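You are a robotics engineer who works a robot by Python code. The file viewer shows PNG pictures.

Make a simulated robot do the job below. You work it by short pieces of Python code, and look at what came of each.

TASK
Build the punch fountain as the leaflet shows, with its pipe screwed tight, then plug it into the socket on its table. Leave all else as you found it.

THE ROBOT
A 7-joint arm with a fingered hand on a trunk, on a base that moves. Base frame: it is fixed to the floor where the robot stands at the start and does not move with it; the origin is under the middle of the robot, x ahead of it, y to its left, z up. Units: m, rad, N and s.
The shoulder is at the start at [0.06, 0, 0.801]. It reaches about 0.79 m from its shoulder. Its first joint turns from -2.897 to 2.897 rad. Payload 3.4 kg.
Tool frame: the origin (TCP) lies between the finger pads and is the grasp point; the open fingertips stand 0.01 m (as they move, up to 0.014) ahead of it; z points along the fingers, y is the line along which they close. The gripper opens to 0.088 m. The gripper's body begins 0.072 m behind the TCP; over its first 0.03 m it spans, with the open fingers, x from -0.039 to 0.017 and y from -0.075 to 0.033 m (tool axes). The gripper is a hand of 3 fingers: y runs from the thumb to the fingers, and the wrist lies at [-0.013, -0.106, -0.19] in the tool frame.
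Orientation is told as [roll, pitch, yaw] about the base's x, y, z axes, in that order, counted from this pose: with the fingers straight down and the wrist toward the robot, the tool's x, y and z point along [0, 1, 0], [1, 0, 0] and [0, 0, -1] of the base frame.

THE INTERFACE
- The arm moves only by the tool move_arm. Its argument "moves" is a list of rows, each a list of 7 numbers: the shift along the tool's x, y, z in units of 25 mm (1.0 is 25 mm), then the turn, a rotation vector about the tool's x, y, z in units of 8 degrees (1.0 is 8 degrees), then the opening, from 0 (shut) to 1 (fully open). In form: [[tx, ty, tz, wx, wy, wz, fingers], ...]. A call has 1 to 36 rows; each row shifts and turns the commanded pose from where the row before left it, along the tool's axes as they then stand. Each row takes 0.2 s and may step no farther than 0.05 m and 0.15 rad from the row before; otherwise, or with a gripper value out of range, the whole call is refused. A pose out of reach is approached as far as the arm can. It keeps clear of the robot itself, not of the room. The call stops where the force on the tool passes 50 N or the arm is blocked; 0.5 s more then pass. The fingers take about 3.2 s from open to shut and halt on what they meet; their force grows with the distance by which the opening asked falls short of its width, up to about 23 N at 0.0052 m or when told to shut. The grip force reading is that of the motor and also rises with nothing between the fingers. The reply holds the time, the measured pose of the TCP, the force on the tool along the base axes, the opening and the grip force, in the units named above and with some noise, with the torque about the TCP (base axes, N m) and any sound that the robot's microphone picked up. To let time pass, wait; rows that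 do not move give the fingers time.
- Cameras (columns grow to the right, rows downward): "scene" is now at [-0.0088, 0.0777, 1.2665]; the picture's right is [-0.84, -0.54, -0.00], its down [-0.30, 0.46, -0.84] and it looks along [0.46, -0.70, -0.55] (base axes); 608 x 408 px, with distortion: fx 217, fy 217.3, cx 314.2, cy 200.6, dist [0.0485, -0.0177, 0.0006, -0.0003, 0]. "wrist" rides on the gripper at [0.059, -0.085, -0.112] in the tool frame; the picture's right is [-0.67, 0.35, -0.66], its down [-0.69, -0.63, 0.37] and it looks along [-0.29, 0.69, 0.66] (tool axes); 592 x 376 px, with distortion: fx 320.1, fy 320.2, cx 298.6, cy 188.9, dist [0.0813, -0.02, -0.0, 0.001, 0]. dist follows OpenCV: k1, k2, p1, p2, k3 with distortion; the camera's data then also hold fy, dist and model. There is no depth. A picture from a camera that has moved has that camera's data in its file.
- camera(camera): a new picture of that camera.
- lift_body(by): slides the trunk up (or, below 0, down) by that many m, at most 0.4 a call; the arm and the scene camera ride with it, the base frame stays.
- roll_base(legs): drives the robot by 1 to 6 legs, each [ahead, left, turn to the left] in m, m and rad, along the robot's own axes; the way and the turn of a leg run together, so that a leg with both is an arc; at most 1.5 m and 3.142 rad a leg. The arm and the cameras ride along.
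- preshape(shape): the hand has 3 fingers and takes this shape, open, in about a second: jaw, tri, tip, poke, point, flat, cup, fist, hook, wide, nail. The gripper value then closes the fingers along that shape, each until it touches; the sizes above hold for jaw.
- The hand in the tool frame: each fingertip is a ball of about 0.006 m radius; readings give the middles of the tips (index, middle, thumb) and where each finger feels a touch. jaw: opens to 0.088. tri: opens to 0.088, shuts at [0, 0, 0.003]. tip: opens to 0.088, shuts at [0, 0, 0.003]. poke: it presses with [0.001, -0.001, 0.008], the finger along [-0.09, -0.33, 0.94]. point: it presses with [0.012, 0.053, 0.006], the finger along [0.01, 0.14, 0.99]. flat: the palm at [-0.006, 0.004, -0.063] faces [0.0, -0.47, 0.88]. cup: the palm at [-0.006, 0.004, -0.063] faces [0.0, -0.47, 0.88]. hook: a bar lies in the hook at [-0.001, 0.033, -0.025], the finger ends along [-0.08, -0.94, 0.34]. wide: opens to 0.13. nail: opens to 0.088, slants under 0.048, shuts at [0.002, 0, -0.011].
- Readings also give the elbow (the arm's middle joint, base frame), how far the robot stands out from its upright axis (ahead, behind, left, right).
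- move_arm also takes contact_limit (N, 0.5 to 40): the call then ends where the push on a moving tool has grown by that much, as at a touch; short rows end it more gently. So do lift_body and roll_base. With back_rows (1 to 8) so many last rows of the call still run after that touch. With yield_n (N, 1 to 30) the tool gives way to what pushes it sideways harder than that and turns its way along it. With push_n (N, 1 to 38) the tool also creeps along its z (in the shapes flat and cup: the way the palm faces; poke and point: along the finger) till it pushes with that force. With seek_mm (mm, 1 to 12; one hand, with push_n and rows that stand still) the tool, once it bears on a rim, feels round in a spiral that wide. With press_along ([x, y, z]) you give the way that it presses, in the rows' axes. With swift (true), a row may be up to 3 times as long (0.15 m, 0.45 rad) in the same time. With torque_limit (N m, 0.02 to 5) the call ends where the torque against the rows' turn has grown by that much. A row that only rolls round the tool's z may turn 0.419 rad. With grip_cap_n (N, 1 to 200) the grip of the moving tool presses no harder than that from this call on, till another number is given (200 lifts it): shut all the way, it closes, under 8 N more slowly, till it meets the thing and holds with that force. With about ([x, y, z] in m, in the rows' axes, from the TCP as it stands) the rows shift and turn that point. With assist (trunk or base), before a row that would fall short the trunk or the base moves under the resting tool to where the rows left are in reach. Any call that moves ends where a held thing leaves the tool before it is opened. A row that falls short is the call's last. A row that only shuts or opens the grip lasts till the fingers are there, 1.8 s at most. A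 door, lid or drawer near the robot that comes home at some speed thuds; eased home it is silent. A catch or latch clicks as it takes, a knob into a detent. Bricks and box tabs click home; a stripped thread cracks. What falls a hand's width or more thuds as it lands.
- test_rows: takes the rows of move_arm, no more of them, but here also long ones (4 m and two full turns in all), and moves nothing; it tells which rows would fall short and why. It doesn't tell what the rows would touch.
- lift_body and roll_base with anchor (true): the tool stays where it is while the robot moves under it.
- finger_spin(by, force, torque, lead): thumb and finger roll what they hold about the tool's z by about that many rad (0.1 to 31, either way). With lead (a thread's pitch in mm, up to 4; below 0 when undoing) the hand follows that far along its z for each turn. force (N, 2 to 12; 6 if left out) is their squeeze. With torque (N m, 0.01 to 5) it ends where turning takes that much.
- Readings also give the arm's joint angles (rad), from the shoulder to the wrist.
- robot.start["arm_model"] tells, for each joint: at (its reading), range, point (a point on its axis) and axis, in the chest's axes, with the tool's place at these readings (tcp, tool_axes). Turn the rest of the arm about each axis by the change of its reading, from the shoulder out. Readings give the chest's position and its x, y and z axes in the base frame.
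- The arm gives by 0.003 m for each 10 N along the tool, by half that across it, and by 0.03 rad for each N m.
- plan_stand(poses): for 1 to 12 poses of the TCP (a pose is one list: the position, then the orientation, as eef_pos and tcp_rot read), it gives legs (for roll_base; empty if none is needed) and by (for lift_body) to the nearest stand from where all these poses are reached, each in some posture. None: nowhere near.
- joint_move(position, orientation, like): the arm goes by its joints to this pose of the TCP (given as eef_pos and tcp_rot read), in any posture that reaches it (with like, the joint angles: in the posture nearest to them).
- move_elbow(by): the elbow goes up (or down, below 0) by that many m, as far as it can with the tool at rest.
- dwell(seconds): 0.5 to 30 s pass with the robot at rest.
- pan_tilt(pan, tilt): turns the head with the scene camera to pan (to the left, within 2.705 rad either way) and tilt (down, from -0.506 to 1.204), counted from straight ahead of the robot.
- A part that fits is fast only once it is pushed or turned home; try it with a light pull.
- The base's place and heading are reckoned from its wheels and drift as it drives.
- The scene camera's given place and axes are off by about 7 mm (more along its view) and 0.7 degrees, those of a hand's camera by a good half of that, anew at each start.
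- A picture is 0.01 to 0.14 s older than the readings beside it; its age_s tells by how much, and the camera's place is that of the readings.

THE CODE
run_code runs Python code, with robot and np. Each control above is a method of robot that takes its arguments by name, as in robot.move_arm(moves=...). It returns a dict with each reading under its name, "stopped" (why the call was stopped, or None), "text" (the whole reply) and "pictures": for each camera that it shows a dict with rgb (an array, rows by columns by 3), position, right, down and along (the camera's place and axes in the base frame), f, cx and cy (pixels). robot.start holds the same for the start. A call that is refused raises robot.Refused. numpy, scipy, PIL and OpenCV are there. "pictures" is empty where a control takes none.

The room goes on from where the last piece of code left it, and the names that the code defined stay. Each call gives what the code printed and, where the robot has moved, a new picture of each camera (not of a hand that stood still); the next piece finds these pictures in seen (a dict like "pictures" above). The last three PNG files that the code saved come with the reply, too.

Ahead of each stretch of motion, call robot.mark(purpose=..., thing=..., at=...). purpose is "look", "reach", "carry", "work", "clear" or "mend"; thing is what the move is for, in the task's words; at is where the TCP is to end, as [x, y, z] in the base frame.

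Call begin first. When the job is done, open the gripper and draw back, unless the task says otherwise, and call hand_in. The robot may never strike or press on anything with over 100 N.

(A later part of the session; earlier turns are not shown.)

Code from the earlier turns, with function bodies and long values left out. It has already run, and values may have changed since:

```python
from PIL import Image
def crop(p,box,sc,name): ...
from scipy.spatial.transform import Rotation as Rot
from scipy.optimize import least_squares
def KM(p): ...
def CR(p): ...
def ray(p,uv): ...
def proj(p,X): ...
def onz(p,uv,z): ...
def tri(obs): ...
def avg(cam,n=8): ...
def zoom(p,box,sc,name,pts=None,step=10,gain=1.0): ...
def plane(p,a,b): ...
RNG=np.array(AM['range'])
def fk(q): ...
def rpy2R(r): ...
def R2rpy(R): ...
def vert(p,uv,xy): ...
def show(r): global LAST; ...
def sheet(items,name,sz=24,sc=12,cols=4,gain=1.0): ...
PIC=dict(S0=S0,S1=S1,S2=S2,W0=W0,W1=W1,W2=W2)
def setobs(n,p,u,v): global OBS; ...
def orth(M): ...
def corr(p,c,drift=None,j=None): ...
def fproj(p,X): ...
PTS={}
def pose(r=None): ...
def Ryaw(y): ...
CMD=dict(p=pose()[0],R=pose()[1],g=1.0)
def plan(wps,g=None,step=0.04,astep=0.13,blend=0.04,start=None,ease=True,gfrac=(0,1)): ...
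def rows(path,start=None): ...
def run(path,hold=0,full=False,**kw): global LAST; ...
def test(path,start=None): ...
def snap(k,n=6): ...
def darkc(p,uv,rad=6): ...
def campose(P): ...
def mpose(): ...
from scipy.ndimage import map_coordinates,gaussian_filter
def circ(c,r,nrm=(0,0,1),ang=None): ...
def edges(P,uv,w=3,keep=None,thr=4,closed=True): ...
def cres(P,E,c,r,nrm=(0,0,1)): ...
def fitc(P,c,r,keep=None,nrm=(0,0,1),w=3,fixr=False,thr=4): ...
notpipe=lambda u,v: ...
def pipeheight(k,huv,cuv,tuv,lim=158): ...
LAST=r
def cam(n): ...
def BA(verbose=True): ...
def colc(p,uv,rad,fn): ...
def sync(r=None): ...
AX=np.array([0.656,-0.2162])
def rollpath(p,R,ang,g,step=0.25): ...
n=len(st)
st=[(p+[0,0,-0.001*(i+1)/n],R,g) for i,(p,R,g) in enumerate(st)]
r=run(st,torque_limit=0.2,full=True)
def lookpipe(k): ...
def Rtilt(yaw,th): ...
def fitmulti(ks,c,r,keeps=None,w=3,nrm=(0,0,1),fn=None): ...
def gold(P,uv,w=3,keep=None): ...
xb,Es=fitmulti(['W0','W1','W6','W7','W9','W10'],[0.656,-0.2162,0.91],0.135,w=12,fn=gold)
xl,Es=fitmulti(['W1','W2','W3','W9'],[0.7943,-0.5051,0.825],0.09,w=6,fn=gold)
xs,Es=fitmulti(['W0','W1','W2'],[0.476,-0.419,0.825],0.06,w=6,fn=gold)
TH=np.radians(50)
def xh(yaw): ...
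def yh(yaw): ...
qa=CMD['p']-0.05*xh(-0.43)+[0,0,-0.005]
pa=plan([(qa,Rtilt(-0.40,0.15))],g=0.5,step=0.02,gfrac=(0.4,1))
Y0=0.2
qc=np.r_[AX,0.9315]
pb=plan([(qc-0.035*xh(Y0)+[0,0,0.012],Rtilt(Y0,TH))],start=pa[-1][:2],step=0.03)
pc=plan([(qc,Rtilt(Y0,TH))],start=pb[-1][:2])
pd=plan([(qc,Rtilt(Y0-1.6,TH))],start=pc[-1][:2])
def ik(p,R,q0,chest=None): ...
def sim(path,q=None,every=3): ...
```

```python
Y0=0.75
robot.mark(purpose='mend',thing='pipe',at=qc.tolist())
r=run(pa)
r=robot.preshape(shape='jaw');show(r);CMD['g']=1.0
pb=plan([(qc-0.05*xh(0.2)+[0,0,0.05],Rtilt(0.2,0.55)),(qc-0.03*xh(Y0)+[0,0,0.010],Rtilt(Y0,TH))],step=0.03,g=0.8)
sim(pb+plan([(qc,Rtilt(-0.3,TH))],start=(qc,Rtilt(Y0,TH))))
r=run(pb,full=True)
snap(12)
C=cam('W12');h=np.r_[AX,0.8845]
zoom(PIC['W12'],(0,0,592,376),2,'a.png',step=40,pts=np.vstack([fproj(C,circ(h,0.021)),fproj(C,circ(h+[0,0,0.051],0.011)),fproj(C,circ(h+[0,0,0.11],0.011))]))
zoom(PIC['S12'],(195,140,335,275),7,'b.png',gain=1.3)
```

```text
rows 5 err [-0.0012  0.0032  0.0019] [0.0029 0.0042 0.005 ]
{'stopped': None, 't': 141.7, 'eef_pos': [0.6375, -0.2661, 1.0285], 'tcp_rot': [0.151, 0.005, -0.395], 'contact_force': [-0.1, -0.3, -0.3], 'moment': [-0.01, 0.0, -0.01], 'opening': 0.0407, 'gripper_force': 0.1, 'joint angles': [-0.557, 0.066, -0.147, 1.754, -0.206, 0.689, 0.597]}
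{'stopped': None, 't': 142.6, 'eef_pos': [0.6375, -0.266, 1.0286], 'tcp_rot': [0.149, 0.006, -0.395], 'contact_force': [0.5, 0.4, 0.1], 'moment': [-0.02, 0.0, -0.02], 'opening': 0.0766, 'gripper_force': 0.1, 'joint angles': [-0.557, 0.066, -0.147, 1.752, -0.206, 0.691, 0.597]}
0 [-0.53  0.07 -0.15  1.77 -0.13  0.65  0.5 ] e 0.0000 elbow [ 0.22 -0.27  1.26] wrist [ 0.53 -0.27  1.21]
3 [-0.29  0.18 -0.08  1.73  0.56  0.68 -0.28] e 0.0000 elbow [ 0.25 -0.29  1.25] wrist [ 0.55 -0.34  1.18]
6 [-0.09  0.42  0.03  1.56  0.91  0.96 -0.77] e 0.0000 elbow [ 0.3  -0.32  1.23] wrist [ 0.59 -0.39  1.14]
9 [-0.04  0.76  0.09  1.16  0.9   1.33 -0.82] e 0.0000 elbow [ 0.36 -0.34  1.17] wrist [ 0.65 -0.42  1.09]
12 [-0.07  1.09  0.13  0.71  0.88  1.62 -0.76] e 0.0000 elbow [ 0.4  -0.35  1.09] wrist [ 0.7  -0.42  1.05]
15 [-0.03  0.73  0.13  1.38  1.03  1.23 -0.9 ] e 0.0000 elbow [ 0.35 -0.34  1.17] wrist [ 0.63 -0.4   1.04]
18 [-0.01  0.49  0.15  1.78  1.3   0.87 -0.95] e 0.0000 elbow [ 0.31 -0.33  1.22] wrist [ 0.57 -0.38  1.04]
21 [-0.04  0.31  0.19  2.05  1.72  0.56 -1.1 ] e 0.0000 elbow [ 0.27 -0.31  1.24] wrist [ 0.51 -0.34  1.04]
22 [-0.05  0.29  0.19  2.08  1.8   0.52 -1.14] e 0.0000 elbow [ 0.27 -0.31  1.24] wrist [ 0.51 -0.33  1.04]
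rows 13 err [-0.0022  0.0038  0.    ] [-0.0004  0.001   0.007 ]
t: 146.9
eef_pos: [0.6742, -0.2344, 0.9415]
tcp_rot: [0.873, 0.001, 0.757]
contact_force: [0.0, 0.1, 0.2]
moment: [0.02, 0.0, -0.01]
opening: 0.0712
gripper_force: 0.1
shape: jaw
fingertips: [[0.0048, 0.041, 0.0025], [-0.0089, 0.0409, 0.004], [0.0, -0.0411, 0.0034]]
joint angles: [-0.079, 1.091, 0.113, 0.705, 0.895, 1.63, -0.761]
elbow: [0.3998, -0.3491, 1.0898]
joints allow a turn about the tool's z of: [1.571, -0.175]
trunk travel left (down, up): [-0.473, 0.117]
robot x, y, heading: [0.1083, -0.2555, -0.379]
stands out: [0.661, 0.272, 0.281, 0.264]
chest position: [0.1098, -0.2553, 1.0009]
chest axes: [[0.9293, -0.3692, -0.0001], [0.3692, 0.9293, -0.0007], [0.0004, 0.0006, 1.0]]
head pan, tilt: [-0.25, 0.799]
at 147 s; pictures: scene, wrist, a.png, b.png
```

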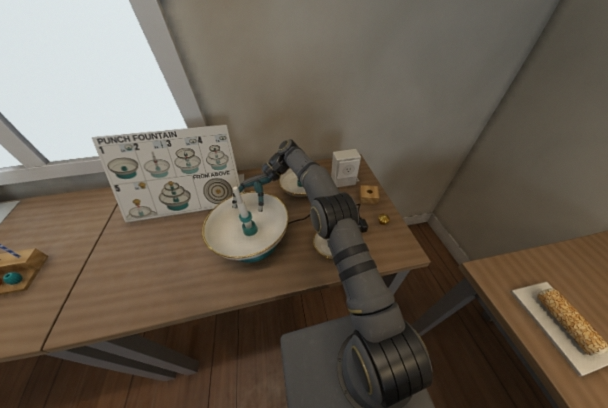

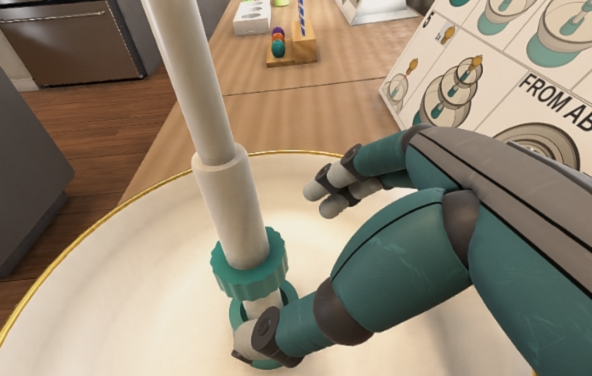

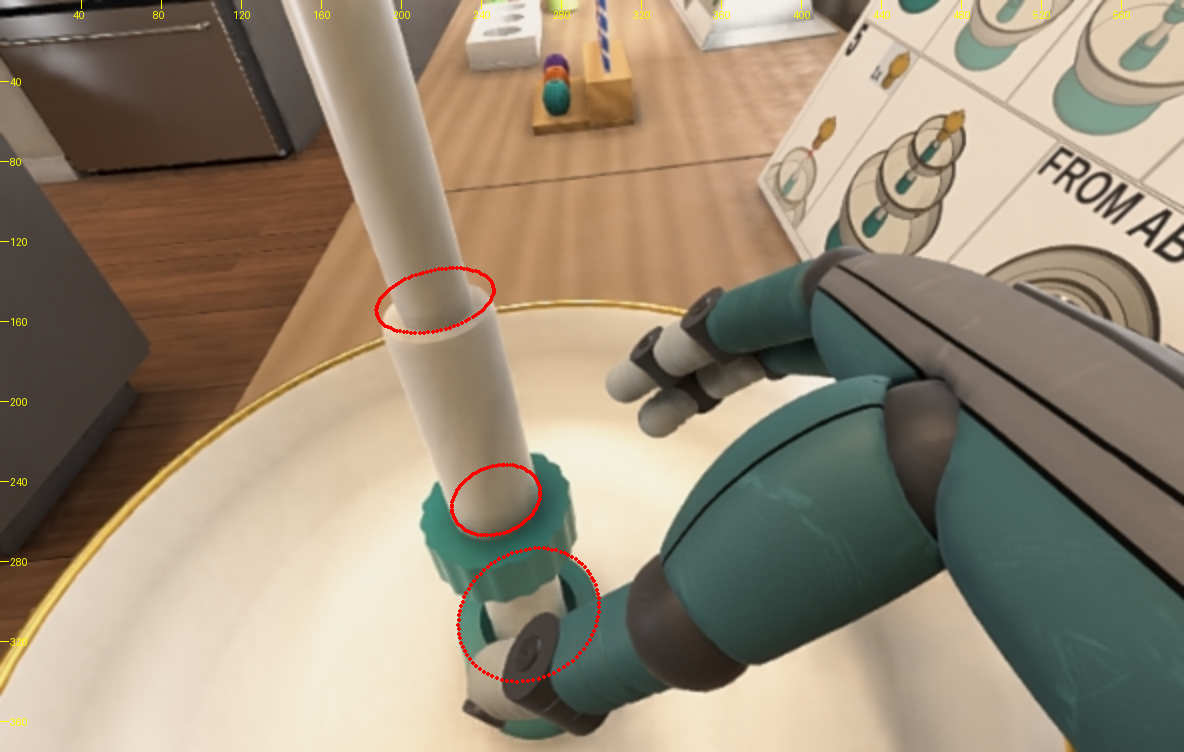

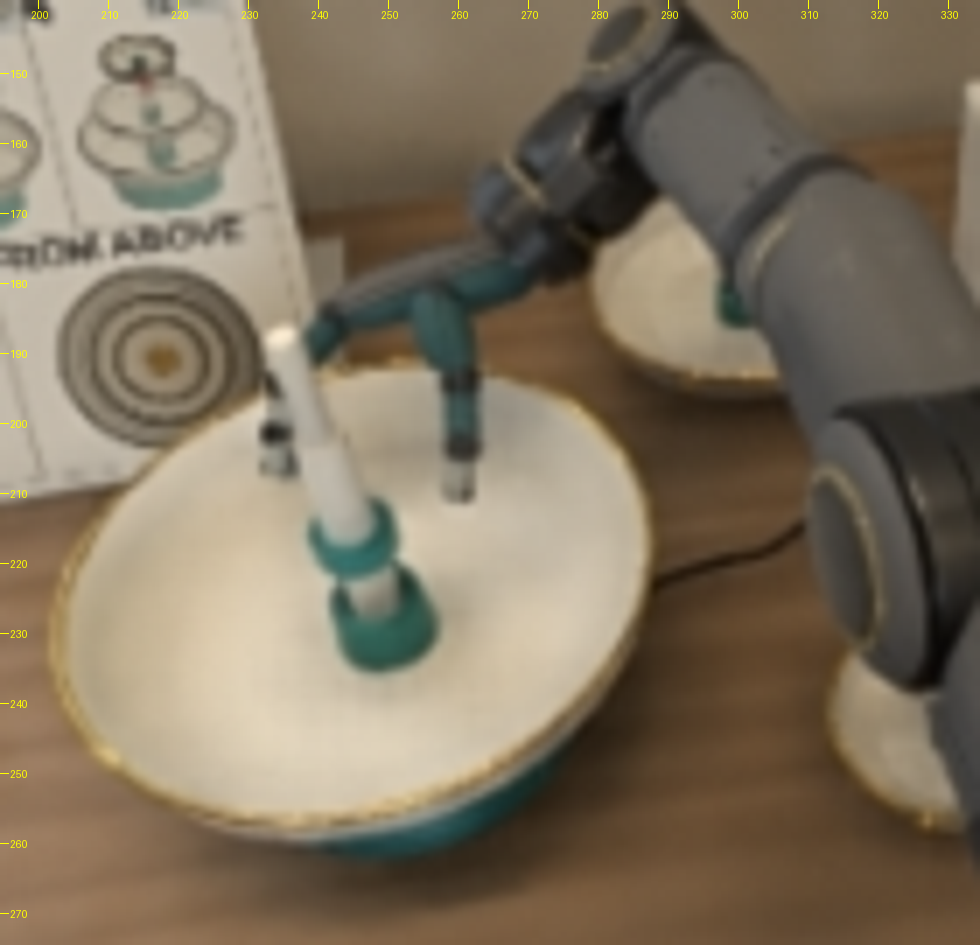

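```python
print(mpose()[0]-CMD['p'])
def rebias(dp,dr=(0,0,0)):
    CMD['p']=CMD['p']+dp;CMD['R']=Rot.from_rotvec(dr).as_matrix()@CMD['R']
C=cam('W12')
c,rr,Ea=fitc(C,onz(C,(247.5,250.5),0.934),0.011,lambda u,v:v>256)
c2,rr,Eb=fitc(C,onz(C,(219,154.5),0.993),0.011,lambda u,v:v>158)
print(vert(C,fproj(C,c),AX),vert(C,fproj(C,c2),AX))
zoom(PIC['W12'],(170,130,340,330),5.5,'a.png',pts=np.vstack([Ea,Eb,fproj(C,circ(c,0.0195))[::2],fproj(C,circ(c-[0,0,0.016],0.0195))[::2]]))
```

```text
[-0.0025  0.0032  0.0004]
circle [ 0.6554 -0.2162  0.934 ] r 0.0108 uv [247.2143 251.0025] n 37 med 0.11
circle [ 0.6552 -0.2181  0.993 ] r 0.0100 uv [217.8455 155.0307] n 36 med 0.10
[ 0.6554 -0.2161  0.9339] [ 0.6555 -0.2161  0.9918]
at 147 s; pictures: a.png
```

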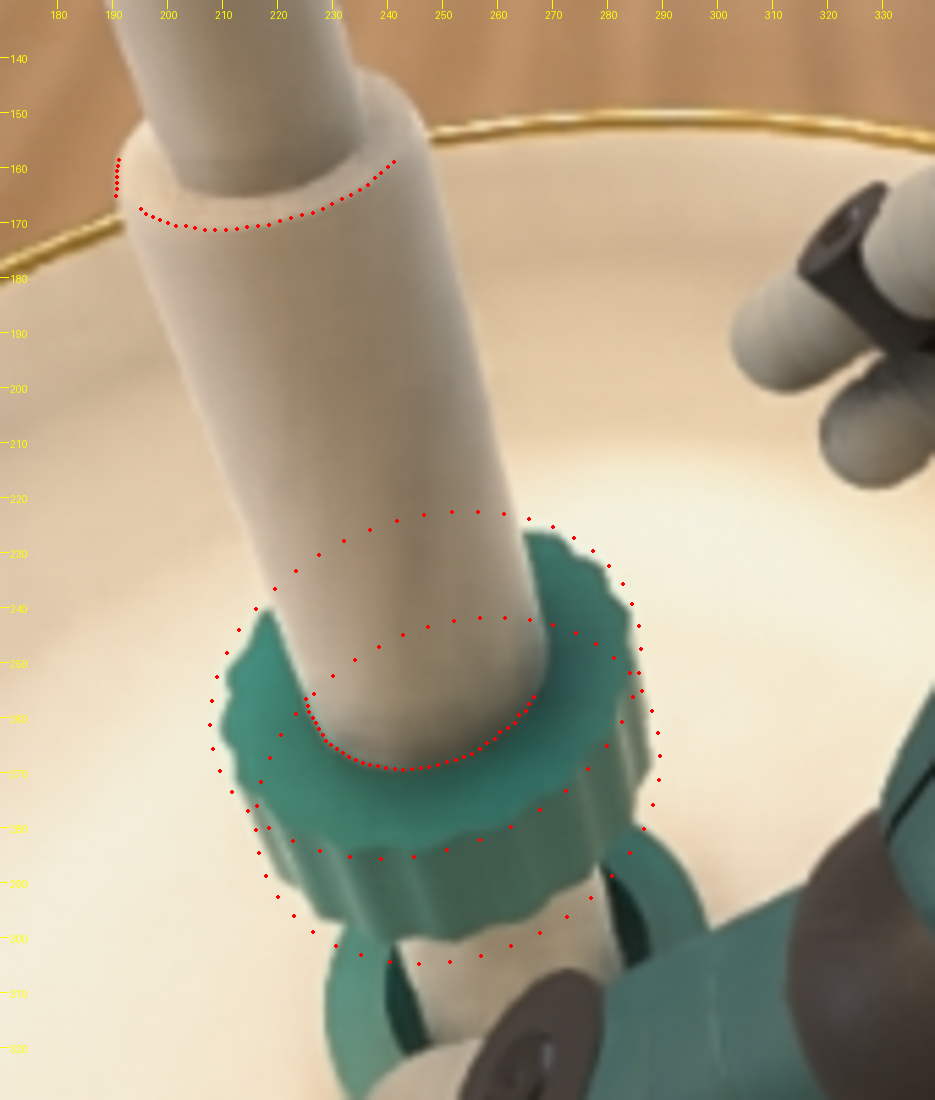

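```python
rebias(np.array([-0.002,0.0034,0.0006]),[0,0,0.006])
AX=np.array([0.6556,-0.2161])
def colpose(yaw,z=0.9297): return np.r_[AX,z]-0.0015*xh(yaw),Rtilt(yaw,TH)
robot.mark(purpose='reach',thing='pipe',at=colpose(Y0)[0].tolist())
path=plan([colpose(Y0)],g=0.6,step=0.015)
r=run(path+[path[-1],path[-1][:2]+(0.0,)],hold=2,full=True)
snap(13)
zoom(PIC['W13'],(190,130,390,330),5,'a.png')
```

```text
rows 8 err [0.0014 0.0008 0.0006] [0.0004 0.0045 0.001 ]
t: 149.9
eef_pos: [0.658, -0.2164, 0.9303]
tcp_rot: [0.876, 0.003, 0.751]
contact_force: [-0.3, -0.1, 0.2]
mean force: [0.11, 0.25, -0.05]
moment: [0.02, 0.01, -0.01]
opening: 0.0264
gripper_force: 23.2
shape: jaw
fingertips: [[0.0047, 0.0196, 0.0033], [-0.0105, 0.02, 0.003], [0.0003, -0.024, 0.0035]]
touch: [[0.006, 0.0176, 0.0022], [-0.0091, 0.0172, 0.0043], [-0.0001, -0.0195, 0.0026]]
joint angles: [-0.082, 0.962, 0.124, 0.977, 0.904, 1.518, -0.855]
elbow: [0.3871, -0.3425, 1.1207]
joints allow a turn about the tool's z of: [1.745, -0.524]
trunk travel left (down, up): [-0.473, 0.117]
robot x, y, heading: [0.1083, -0.2555, -0.379]
stands out: [0.64, 0.272, 0.281, 0.264]
chest position: [0.1098, -0.2552, 1.0009]
chest axes: [[0.9293, -0.3692, -0.0001], [0.3692, 0.9293, -0.0008], [0.0004, 0.0007, 1.0]]
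head pan, tilt: [-0.25, 0.799]
at 150 s; pictures: scene, wrist, a.png
```

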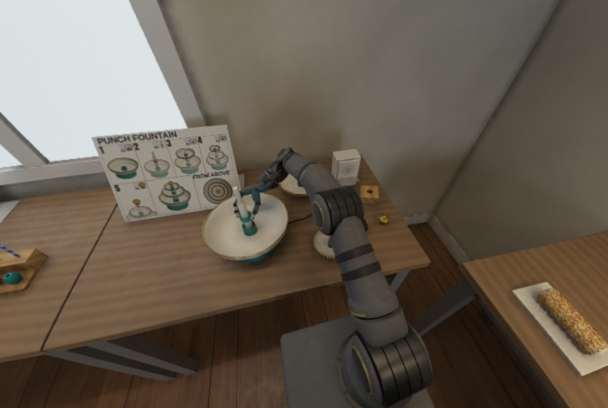

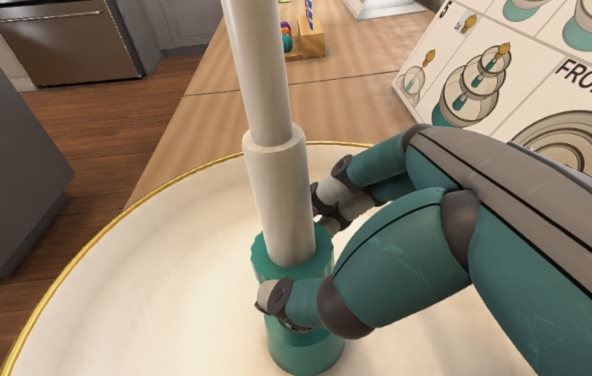

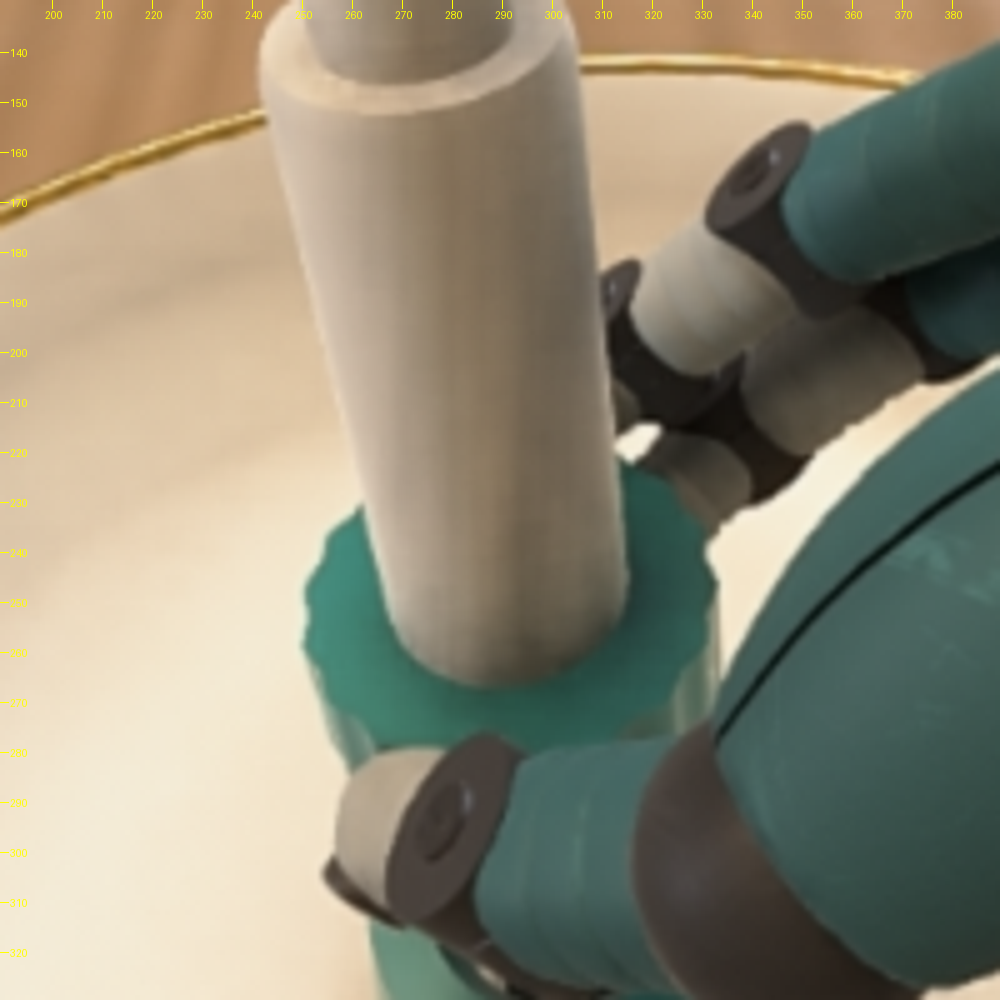

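```python
robot.mark(purpose='work',thing='pipe',at=colpose(-0.25)[0].tolist())
st=[colpose(y,0.9297-0.0004*(Y0-y))+(0.0,) for y in np.linspace(Y0,-0.25,21)[1:]]
r=run(st,torque_limit=0.25,full=True)
snap(14)
zoom(PIC['W14'],(190,130,390,330),5,'a.png')
zoom(PIC['S14'],(195,140,335,275),7,'b.png',gain=1.3)
```

```text
rows 20 err [0.0017 0.0027 0.0018] [0.0014 0.0001 0.68  ]
t: 153.1
eef_pos: [0.6569, -0.2149, 0.9311]
tcp_rot: [0.874, 0.0, 0.43]
contact_force: [1.6, 1.6, 2.2]
moment: [0.01, -0.04, 0.21]
opening: 0.0261
gripper_force: 23.3
shape: jaw
fingertips: [[0.0038, 0.0202, 0.0035], [-0.0094, 0.0212, 0.0043], [-0.0007, -0.0212, 0.0018]]
touch: [[0.0039, 0.0182, 0.0037], [-0.0102, 0.0182, 0.0047], [-0.0009, -0.0193, 0.0015]]
joint angles: [-0.023, 0.703, 0.131, 1.426, 1.059, 1.189, -0.897]
elbow: [0.3462, -0.3395, 1.1795]
joints allow a turn about the tool's z of: [1.92, -1.047]
trunk travel left (down, up): [-0.473, 0.117]
robot x, y, heading: [0.1083, -0.2555, -0.379]
stands out: [0.58, 0.272, 0.281, 0.264]
chest position: [0.1097, -0.255, 1.0009]
chest axes: [[0.9293, -0.3692, 0.0], [0.3692, 0.9293, -0.0009], [0.0003, 0.0009, 1.0]]
head pan, tilt: [-0.25, 0.799]
stopped in row 8: the torque grew by the amount asked; the commanded pose is now the measured one
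at 153 s; pictures: scene, wrist, a.png, b.png
```

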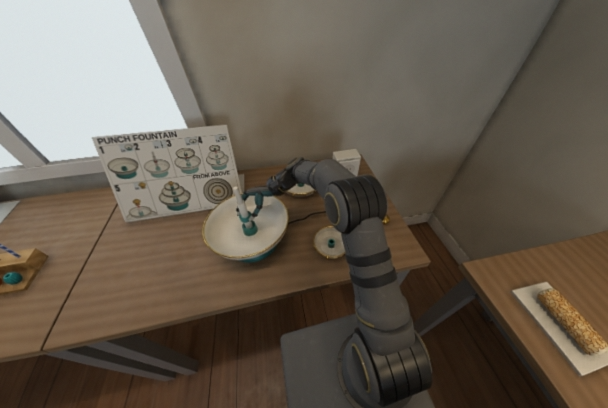

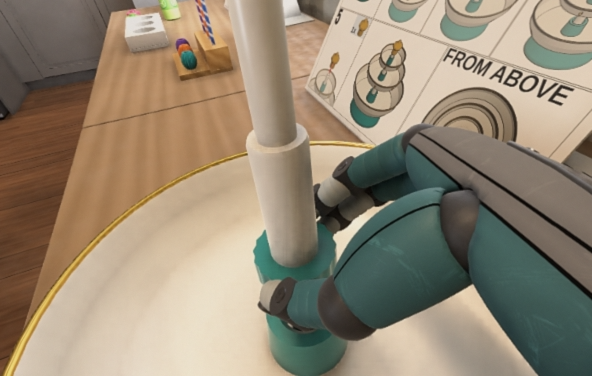

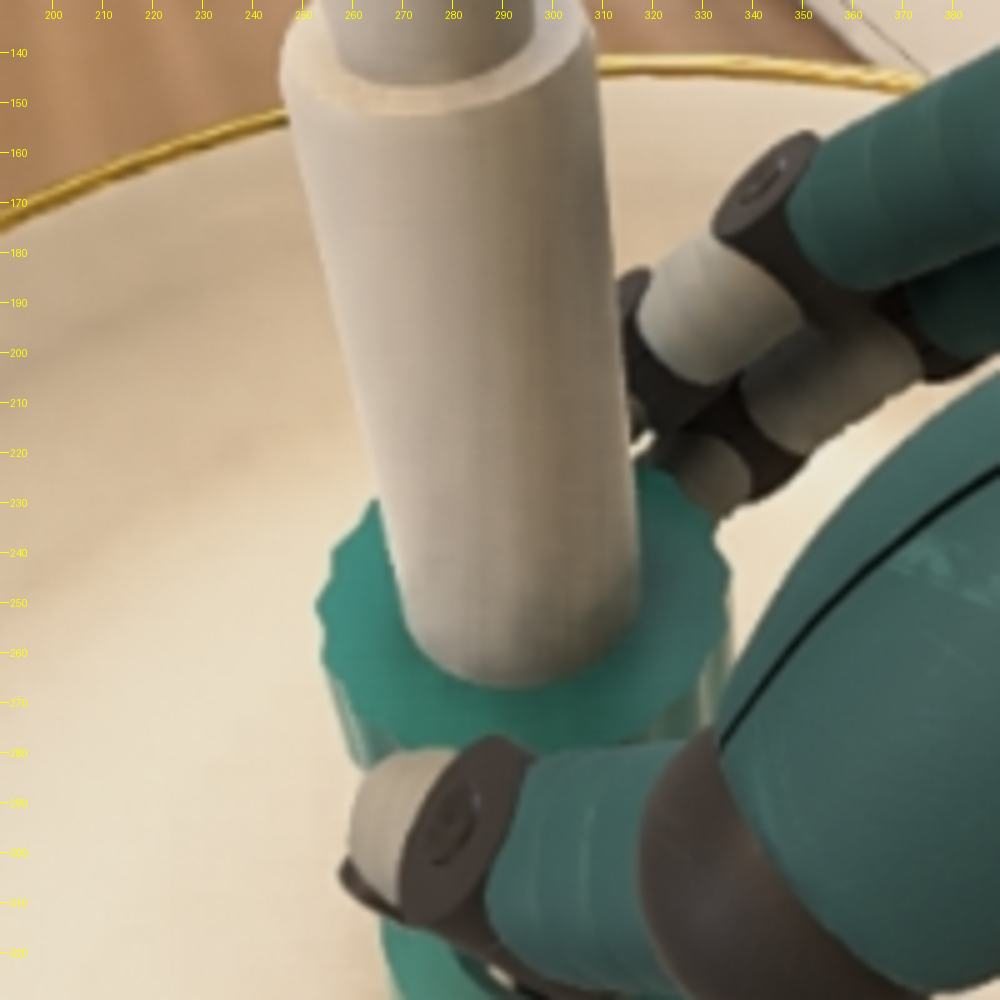

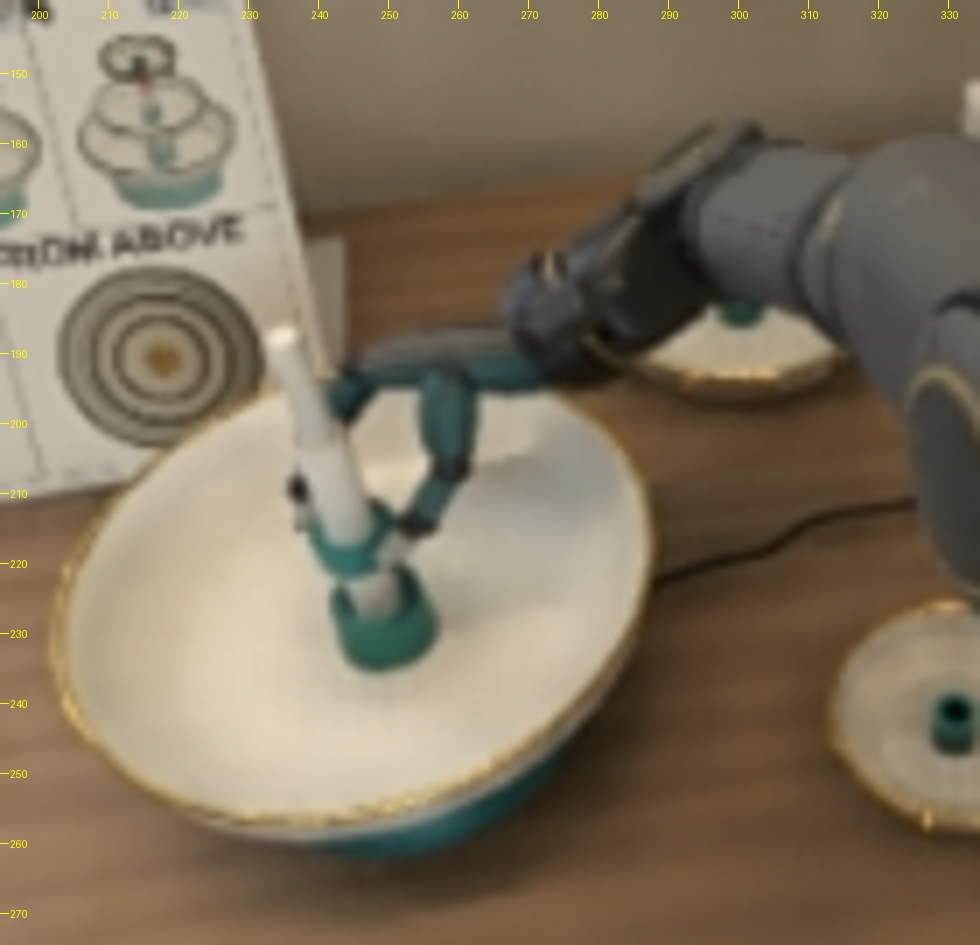

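```python
def rect(P,c,half=0.03,N=300,a=(0,-1,0),b=(-1,0,0)):
    g=np.linspace(-half,half,N);A,B=np.meshgrid(g,g)
    X=np.array(c)+A.reshape(-1,1)*np.array(a)+B.reshape(-1,1)*np.array(b);uv=fproj(P,X)
    return np.stack([map_coordinates(np.asarray(P['rgb'],float)[...,k],[uv[:,1],uv[:,0]],order=3) for k in range(3)],1).reshape(N,N,3)
tiles=[]
for k,z in(('W7',0.9395),('W8',0.937),('W9',0.934),('W10',0.934),('W11',0.934),('W12',0.934),('W13',0.934),('W14',0.934)):
    C=cam(k);c0=np.r_[AX,z]
    if k=='W11': c0=onz(C,(179,296),z)
    dv=(C['position']-c0)[:2];a0=np.arctan2(dv[1],dv[0])
    keep=lambda u,v:(onz(C,(u,v),z)-c0)[:2]@dv/np.linalg.norm(dv)>0.003
    c,rr,E=fitc(C,c0,0.011,keep,fixr=True)
    ang=a0+np.r_[np.linspace(1.4,2.4,50),np.linspace(-2.4,-1.4,50)];rs=np.linspace(0.016,0.022,61);prof=[]
    img=np.asarray(C['rgb'],float);gg=img[...,0]/(img[...,1]+1)
    for a in ang:
        uv=fproj(C,c+rs[:,None]*[np.cos(a),np.sin(a),0]);v=map_coordinates(gg,[uv[:,1],uv[:,0]],order=1);prof.append(rs[np.argmax(v>0.85)])
    prof=np.array(prof);out=[]
    for n in(16,18,20,24):
        m=prof>0.0165;A=np.c_[np.cos(n*ang),np.sin(n*ang),np.ones(100),np.cos(ang),np.sin(ang)];co=np.linalg.lstsq(A[m],prof[m],rcond=None)[0];out.append((n,round(np.hypot(*co[:2])*1000,2),round(np.degrees(np.arctan2(co[1],co[0]))/n,1)))
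    print(k,out)
    tiles.append(rect(C,c))
Image.fromarray(np.clip(np.vstack([np.hstack(tiles[:4]),np.hstack(tiles[4:])]),0,255).astype(np.uint8)).save('a.png')
```

```text
circle [ 0.6568 -0.2164  0.9395] r 0.0110 uv [197.153  287.8503] n 33 med 0.10
W7 [(16, np.float64(0.2), np.float64(0.5)), (18, np.float64(0.29), np.float64(9.5)), (20, np.float64(0.25), np.float64(-1.2)), (24, np.float64(0.01), np.float64(3.0))]
circle [ 0.6575 -0.216   0.937 ] r 0.0110 uv [200.4243 289.6704] n 32 med 0.10
W8 [(16, np.float64(0.2), np.float64(4.5)), (18, np.float64(0.28), np.float64(-5.9)), (20, np.float64(0.23), np.float64(3.7)), (24, np.float64(0.01), np.float64(6.2))]
circle [ 0.6556 -0.2154  0.934 ] r 0.0110 uv [205.4178 280.5295] n 39 med 0.10
W9 [(16, np.float64(0.21), np.float64(-5.8)), (18, np.float64(0.3), np.float64(-7.4)), (20, np.float64(0.25), np.float64(-8.8)), (24, np.float64(0.03), np.float64(1.7))]
circle [ 0.6569 -0.2139  0.934 ] r 0.0110 uv [197.6405 284.7518] n 31 med 0.11
W10 [(16, np.float64(0.21), np.float64(-0.9)), (18, np.float64(0.27), np.float64(-7.7)), (20, np.float64(0.23), np.float64(4.9)), (24, np.float64(0.03), np.float64(-6.5))]
circle [ 0.6536 -0.2137  0.934 ] r 0.0110 uv [180.1827 295.9828] n 35 med 0.10
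W11 [(16, np.float64(0.21), np.float64(7.5)), (18, np.float64(0.26), np.float64(10.0)), (20, np.float64(0.19), np.float64(-6.1)), (24, np.float64(0.02), np.float64(6.5))]
circle [ 0.6555 -0.216   0.934 ] r 0.0110 uv [247.2693 250.6588] n 37 med 0.10
W12 [(16, np.float64(0.17), np.float64(-10.6)), (18, np.float64(0.3), np.float64(9.6)), (20, np.float64(0.26), np.float64(8.1)), (24, np.float64(0.01), np.float64(1.5))]
circle [ 0.6559 -0.2173  0.934 ] r 0.0110 uv [291.0283 246.38  ] n 36 med 0.19
W13 [(16, np.float64(0.29), np.float64(-9.4)), (18, np.float64(0.34), np.float64(10.0)), (20, np.float64(0.25), np.float64(7.1)), (24, np.float64(0.01), np.float64(-0.2))]
circle [ 0.6557 -0.216   0.934 ] r 0.0110 uv [293.877  246.5652] n 37 med 0.18
W14 [(16, np.float64(0.24), np.float64(0.5)), (18, np.float64(0.36), np.float64(-3.2)), (20, np.float64(0.22), np.float64(-6.5)), (24, np.float64(0.03), np.float64(-1.6))]
at 153 s; pictures: a.png
```

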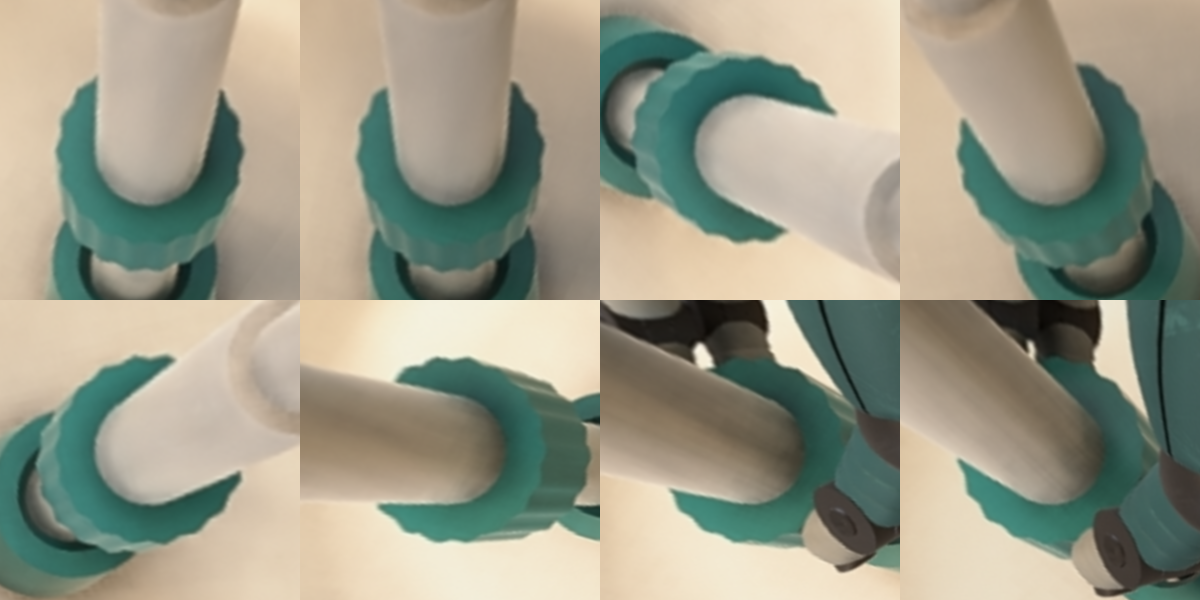

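```python
def about_axis(ang,c=None):
    Z=Rot.from_euler('z',ang).as_matrix();c=np.r_[AX,0] if c is None else c
    return c+Z@(CMD['p']-c),Z@CMD['R']
st=[about_axis(-a)+(0.0,) for a in np.linspace(0,0.42,15)[1:]]
r=run(st,torque_limit=0.2,full=True)
def knurl(k,z=0.934):
    C=cam(k);c0=np.r_[AX,z];dv=(C['position']-c0)[:2];a0=np.arctan2(dv[1],dv[0])
    keep=lambda u,v:(onz(C,(u,v),z)-c0)[:2]@dv/np.linalg.norm(dv)>0.003
    c,rr,E=fitc(C,c0,0.011,keep,fixr=True)
    ang=a0+np.r_[np.linspace(1.4,2.4,50),np.linspace(-2.4,-1.4,50)];rs=np.linspace(0.016,0.022,61);prof=[]
    img=np.asarray(C['rgb'],float);gg=img[...,0]/(img[...,1]+1)
    for a in ang:
        uv=fproj(C,c+rs[:,None]*[np.cos(a),np.sin(a),0]);v=map_coordinates(gg,[uv[:,1],uv[:,0]],order=1);prof.append(rs[np.argmax(v>0.85)])
    prof=np.array(prof);n=18;m=prof>0.0165;A=np.c_[np.cos(n*ang),np.sin(n*ang),np.ones(100),np.cos(ang),np.sin(ang)];co=np.linalg.lstsq(A[m],prof[m],rcond=None)[0]
    print('knurl',np.hypot(*co[:2])*1000,np.degrees(np.arctan2(co[1],co[0]))/n)
snap(15);knurl('W15')
zoom(PIC['W15'],(190,130,390,330),5,'a.png')
zoom(PIC['S15'],(195,140,335,275),7,'b.png',gain=1.3)
```

```text
rows 14 err [-0.0001  0.0013 -0.    ] [-0.0047  0.0019  0.2058]
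t: 155.4
eef_pos: [0.6566, -0.2145, 0.9305]
tcp_rot: [0.871, 0.003, 0.216]
contact_force: [3.4, 1.6, 0.2]
moment: [-0.03, -0.02, 0.33]
opening: 0.0261
gripper_force: 22.5
shape: jaw
fingertips: [[0.0038, 0.0202, 0.0035], [-0.0094, 0.0212, 0.0043], [-0.0007, -0.0212, 0.0018]]
touch: [[0.0043, 0.0161, 0.0027], [-0.0099, 0.018, 0.0039], [-0.0018, -0.018, 0.0018]]
joint angles: [-0.003, 0.56, 0.147, 1.662, 1.199, 0.981, -0.923]
elbow: [0.3206, -0.3343, 1.2034]
joints allow a turn about the tool's z of: [2.094, -1.571]
trunk travel left (down, up): [-0.473, 0.117]
robot x, y, heading: [0.1083, -0.2554, -0.379]
stands out: [0.561, 0.272, 0.281, 0.264]
chest position: [0.1099, -0.2549, 0.9993]
chest axes: [[0.9293, -0.3692, -0.0003], [0.3692, 0.9293, -0.001], [0.0006, 0.0008, 1.0]]
head pan, tilt: [-0.25, 0.799]
stopped in row 9: the torque grew by the amount asked; the commanded pose is now the measured one
circle [ 0.6559 -0.2154  0.934 ] r 0.0110 uv [296.6717 247.4035] n 35 med 0.10
knurl 0.31109755936621514 9.431943977300467
at 155 s; pictures: scene, wrist, a.png, b.png
```

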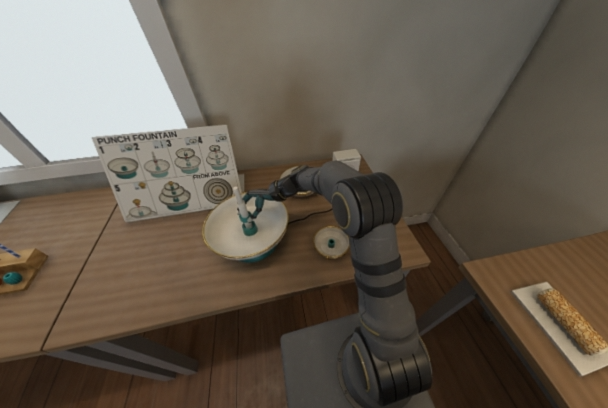

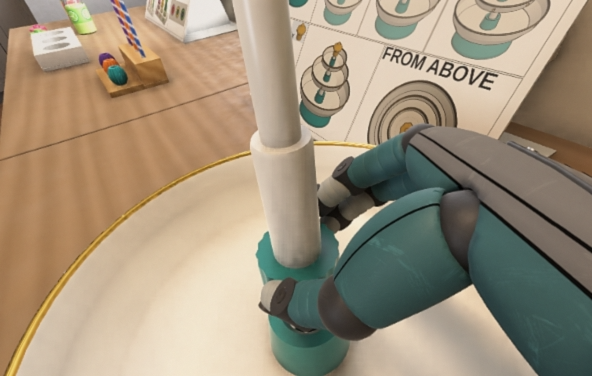

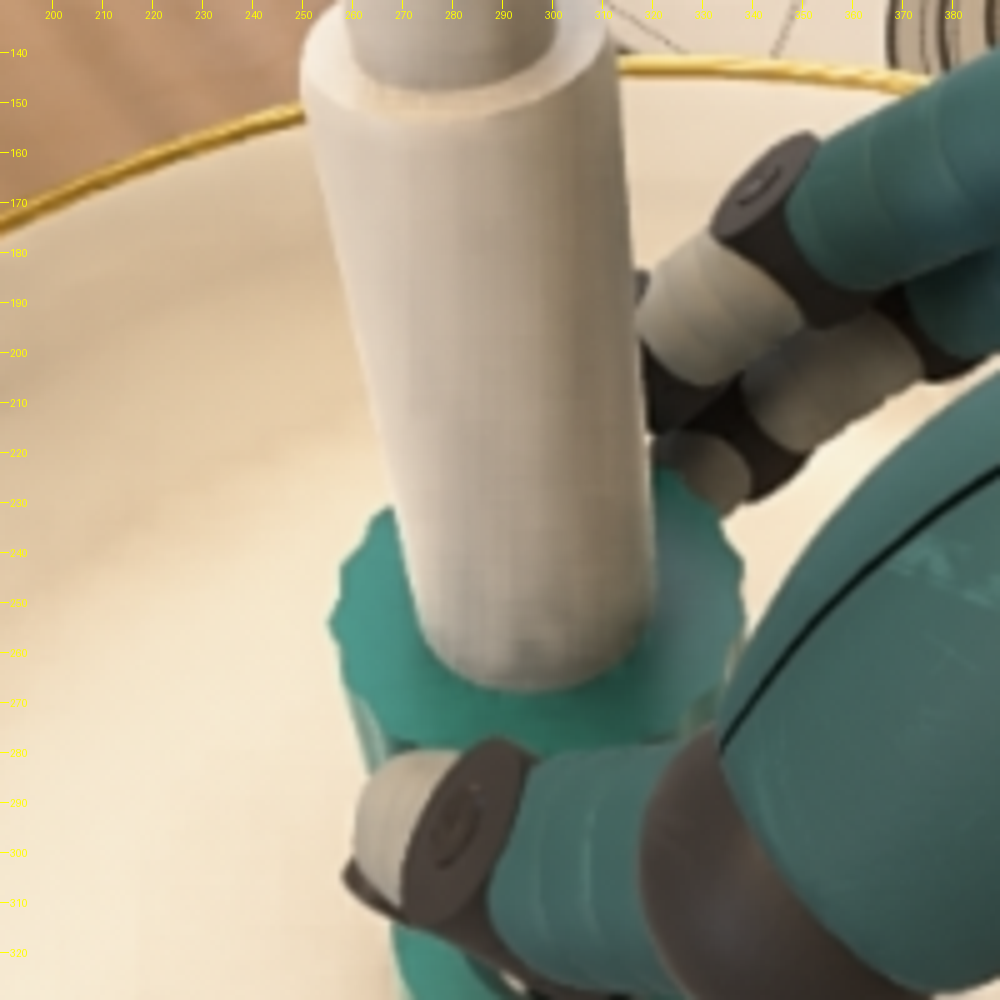

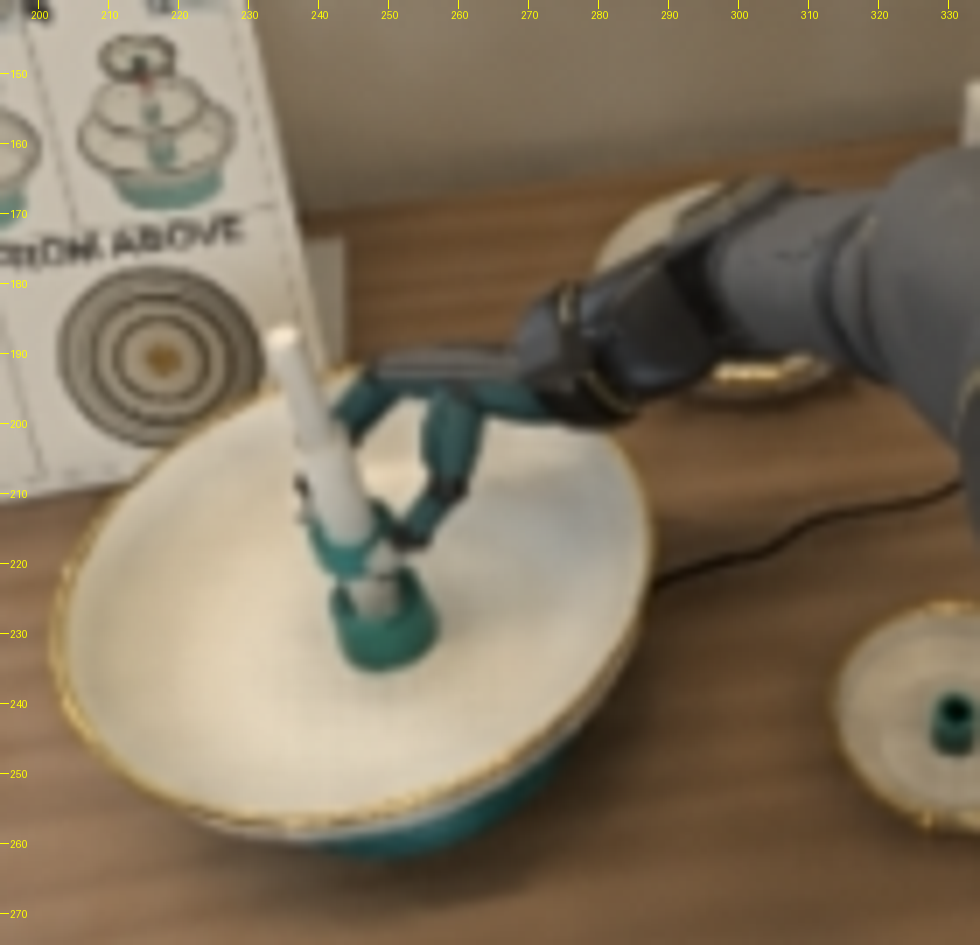

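```python
C=cam('W9');bb=PTS['bb']
c,rr,Ea=fitc(C,bb,0.0152,None,w=2);c_,rr,Eb=fitc(C,bb,0.0113,None,w=1.5)
for z in(0.803,0.805,0.807): fitc(C,np.r_[bb[:2],z],0.0165,lambda u,v:v-96>(u-256)*1.1+3,w=2)
C=cam('W1');sb=PTS['sb']
fitc(C,sb,0.011,None,w=1.5);fitc(C,sb,0.007,None,w=1.5)
C=cam('W0')
for z in(0.803,0.805,0.807): fitc(C,np.r_[sb[:2],z],0.012,lambda u,v:v-220>(u-329)*2+2,w=2)
TB=np.radians(38);YB=-0.78
gb=np.array([0.7938,-0.5049,0.8215])
p0=CMD['p'].copy();y0=0.216
path=[(p0,CMD['R'],0.7)]
CMD['g']=0.7
path+=plan([(p0-0.06*xh(y0)+[0,0,0.035],Rtilt(y0-0.05,TH-0.03)),(gb+[-0.02,0.03,0.13],Rtilt(YB+0.1,TB)),(gb+[0,0,0.045],Rtilt(YB,TB))],g=0.62,blend=0.05)
CMD['g']=0.0
sim(path+plan([(gb,Rtilt(YB,TB))],start=path[-1][:2]),every=2);test(path)
```

```text
circle [ 0.7933 -0.5037  0.8269] r 0.0153 uv [263.1448  90.8654] n 65 med 0.11
circle [ 0.7936 -0.5068  0.8269] r 0.0122 uv [264.3     90.2379] n 77 med 0.24
circle [ 0.794  -0.5069  0.803 ] r 0.0160 uv [255.4315  98.7866] n 47 med 0.09
circle [ 0.7934 -0.5046  0.805 ] r 0.0159 uv [255.431   98.7935] n 47 med 0.08
circle [ 0.7928 -0.5023  0.807 ] r 0.0159 uv [255.4417  98.7805] n 47 med 0.08
circle [ 0.4752 -0.4187  0.8286] r 0.0113 uv [253.7962 251.7752] n 50 med 0.08
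circle [ 0.4761 -0.4196  0.8286] r 0.0072 uv [254.3709 251.6999] n 81 med 0.09
circle [ 0.4799 -0.4214  0.803 ] r 0.0122 uv [328.769  220.1087] n 42 med 0.10
circle [ 0.4777 -0.4201  0.805 ] r 0.0121 uv [328.7653 220.1047] n 42 med 0.09
circle [ 0.4756 -0.4188  0.807 ] r 0.0120 uv [328.7677 220.1175] n 42 med 0.09
0 [-0.    0.56  0.15  1.67  1.2   0.98 -0.92] e 0.0000 elbow [ 0.32 -0.33  1.2 ] wrist [ 0.59 -0.39  1.04]
2 [ 0.03  0.55  0.11  1.59  1.15  1.04 -0.86] e 0.0000 elbow [ 0.32 -0.34  1.2 ] wrist [ 0.59 -0.42  1.07]
4 [ 0.06  0.56  0.04  1.51  1.13  1.   -0.76] e 0.0000 elbow [ 0.32 -0.35  1.2 ] wrist [ 0.59 -0.46  1.09]
6 [ 0.06  0.58 -0.02  1.45  1.13  0.85 -0.64] e 0.0000 elbow [ 0.32 -0.35  1.2 ] wrist [ 0.59 -0.48  1.09]
8 [ 0.02  0.64 -0.11  1.35  1.1   0.69 -0.47] e 0.0000 elbow [ 0.33 -0.35  1.19] wrist [ 0.59 -0.5   1.09]
10 [-0.04  0.75 -0.21  1.23  1.05  0.54 -0.27] e 0.0000 elbow [ 0.35 -0.35  1.17] wrist [ 0.61 -0.5   1.08]
12 [ 0.    0.92 -0.17  1.13  1.11  0.45 -0.3 ] e 0.0000 elbow [ 0.38 -0.37  1.13] wrist [ 0.63 -0.52  1.02]
14 [ 0.02  0.98 -0.14  1.1   1.14  0.42 -0.35] e 0.0000 elbow [ 0.38 -0.37  1.12] wrist [ 0.63 -0.52  1.  ]
16 [ 0.06  1.05 -0.07  1.09  1.2   0.36 -0.46] e 0.0000 elbow [ 0.38 -0.38  1.1 ] wrist [ 0.63 -0.52  0.96]
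every row is in reach
fingertips at the last pose, as now bent (base frame): [[0.809, -0.517, 0.865], [0.802, -0.525, 0.856], [0.775, -0.491, 0.863]]
at 155 s; pictures: scene, wrist
```

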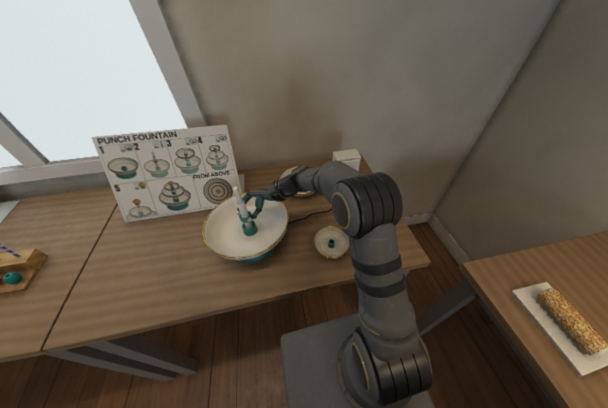

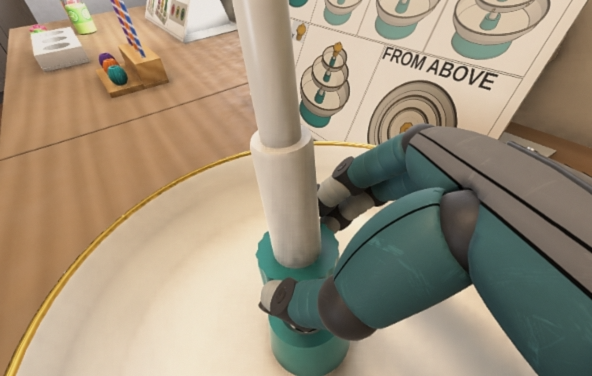

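```python
robot.mark(purpose='clear',thing='pipe',at=CMD['p'].tolist())
r=run(path[:1])
robot.mark(purpose='reach',thing='large bowl',at=gb.tolist())
r=run(path[1:],full=True)
snap(16);C=cam('W16');print(mpose()[0]-CMD['p'])
zoom(PIC['W16'],(0,0,592,376),2,'a.png',step=40,pts=np.vstack([fproj(C,circ(PTS['bb'],0.015)),fproj(C,circ(xl[:3],xl[3]))]))
zoom(PIC['S16'],(230,120,400,270),6,'b.png',gain=1.3)
```

```text
rows 1 err [ 0.0005 -0.0002 -0.0003] [ 0.0038 -0.0021 -0.0105]
{'stopped': None, 't': 156.8, 'eef_pos': [0.6567, -0.2145, 0.9301], 'tcp_rot': [0.875, 0.0, 0.206], 'contact_force': [-0.1, -0.3, -0.5], 'moment': [-0.05, 0.01, -0.02], 'opening': 0.0607, 'gripper_force': 0.0, 'joint angles': [-0.003, 0.559, 0.147, 1.665, 1.204, 0.976, -0.923]}
rows 13 err [-0.0035 -0.0017  0.0001] [ 0.0034  0.0009 -0.006 ]
t: 160.1
eef_pos: [0.7903, -0.5066, 0.8666]
tcp_rot: [0.665, 0.003, -0.786]
contact_force: [-0.1, -0.5, 0.2]
moment: [-0.03, 0.02, 0.03]
opening: 0.0542
gripper_force: 0.1
shape: jaw
fingertips: [[0.0055, 0.0339, 0.0033], [-0.0092, 0.0328, 0.0026], [0.0001, -0.0333, 0.0019]]
joint angles: [0.037, 0.956, -0.133, 1.105, 1.093, 0.422, -0.3]
elbow: [0.3736, -0.375, 1.1226]
joints allow a turn about the tool's z of: [0.698, -1.047]
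trunk travel left (down, up): [-0.473, 0.117]
robot x, y, heading: [0.1083, -0.2555, -0.379]
stands out: [0.773, 0.272, 0.281, 0.264]
chest position: [0.1096, -0.2553, 0.9993]
chest axes: [[0.9293, -0.3692, -0.0002], [0.3692, 0.9293, -0.0005], [0.0003, 0.0004, 1.0]]
head pan, tilt: [-0.25, 0.799]
[-0.0039 -0.0019 -0.    ]
at 160 s; pictures: scene, wrist, a.png, b.png
```

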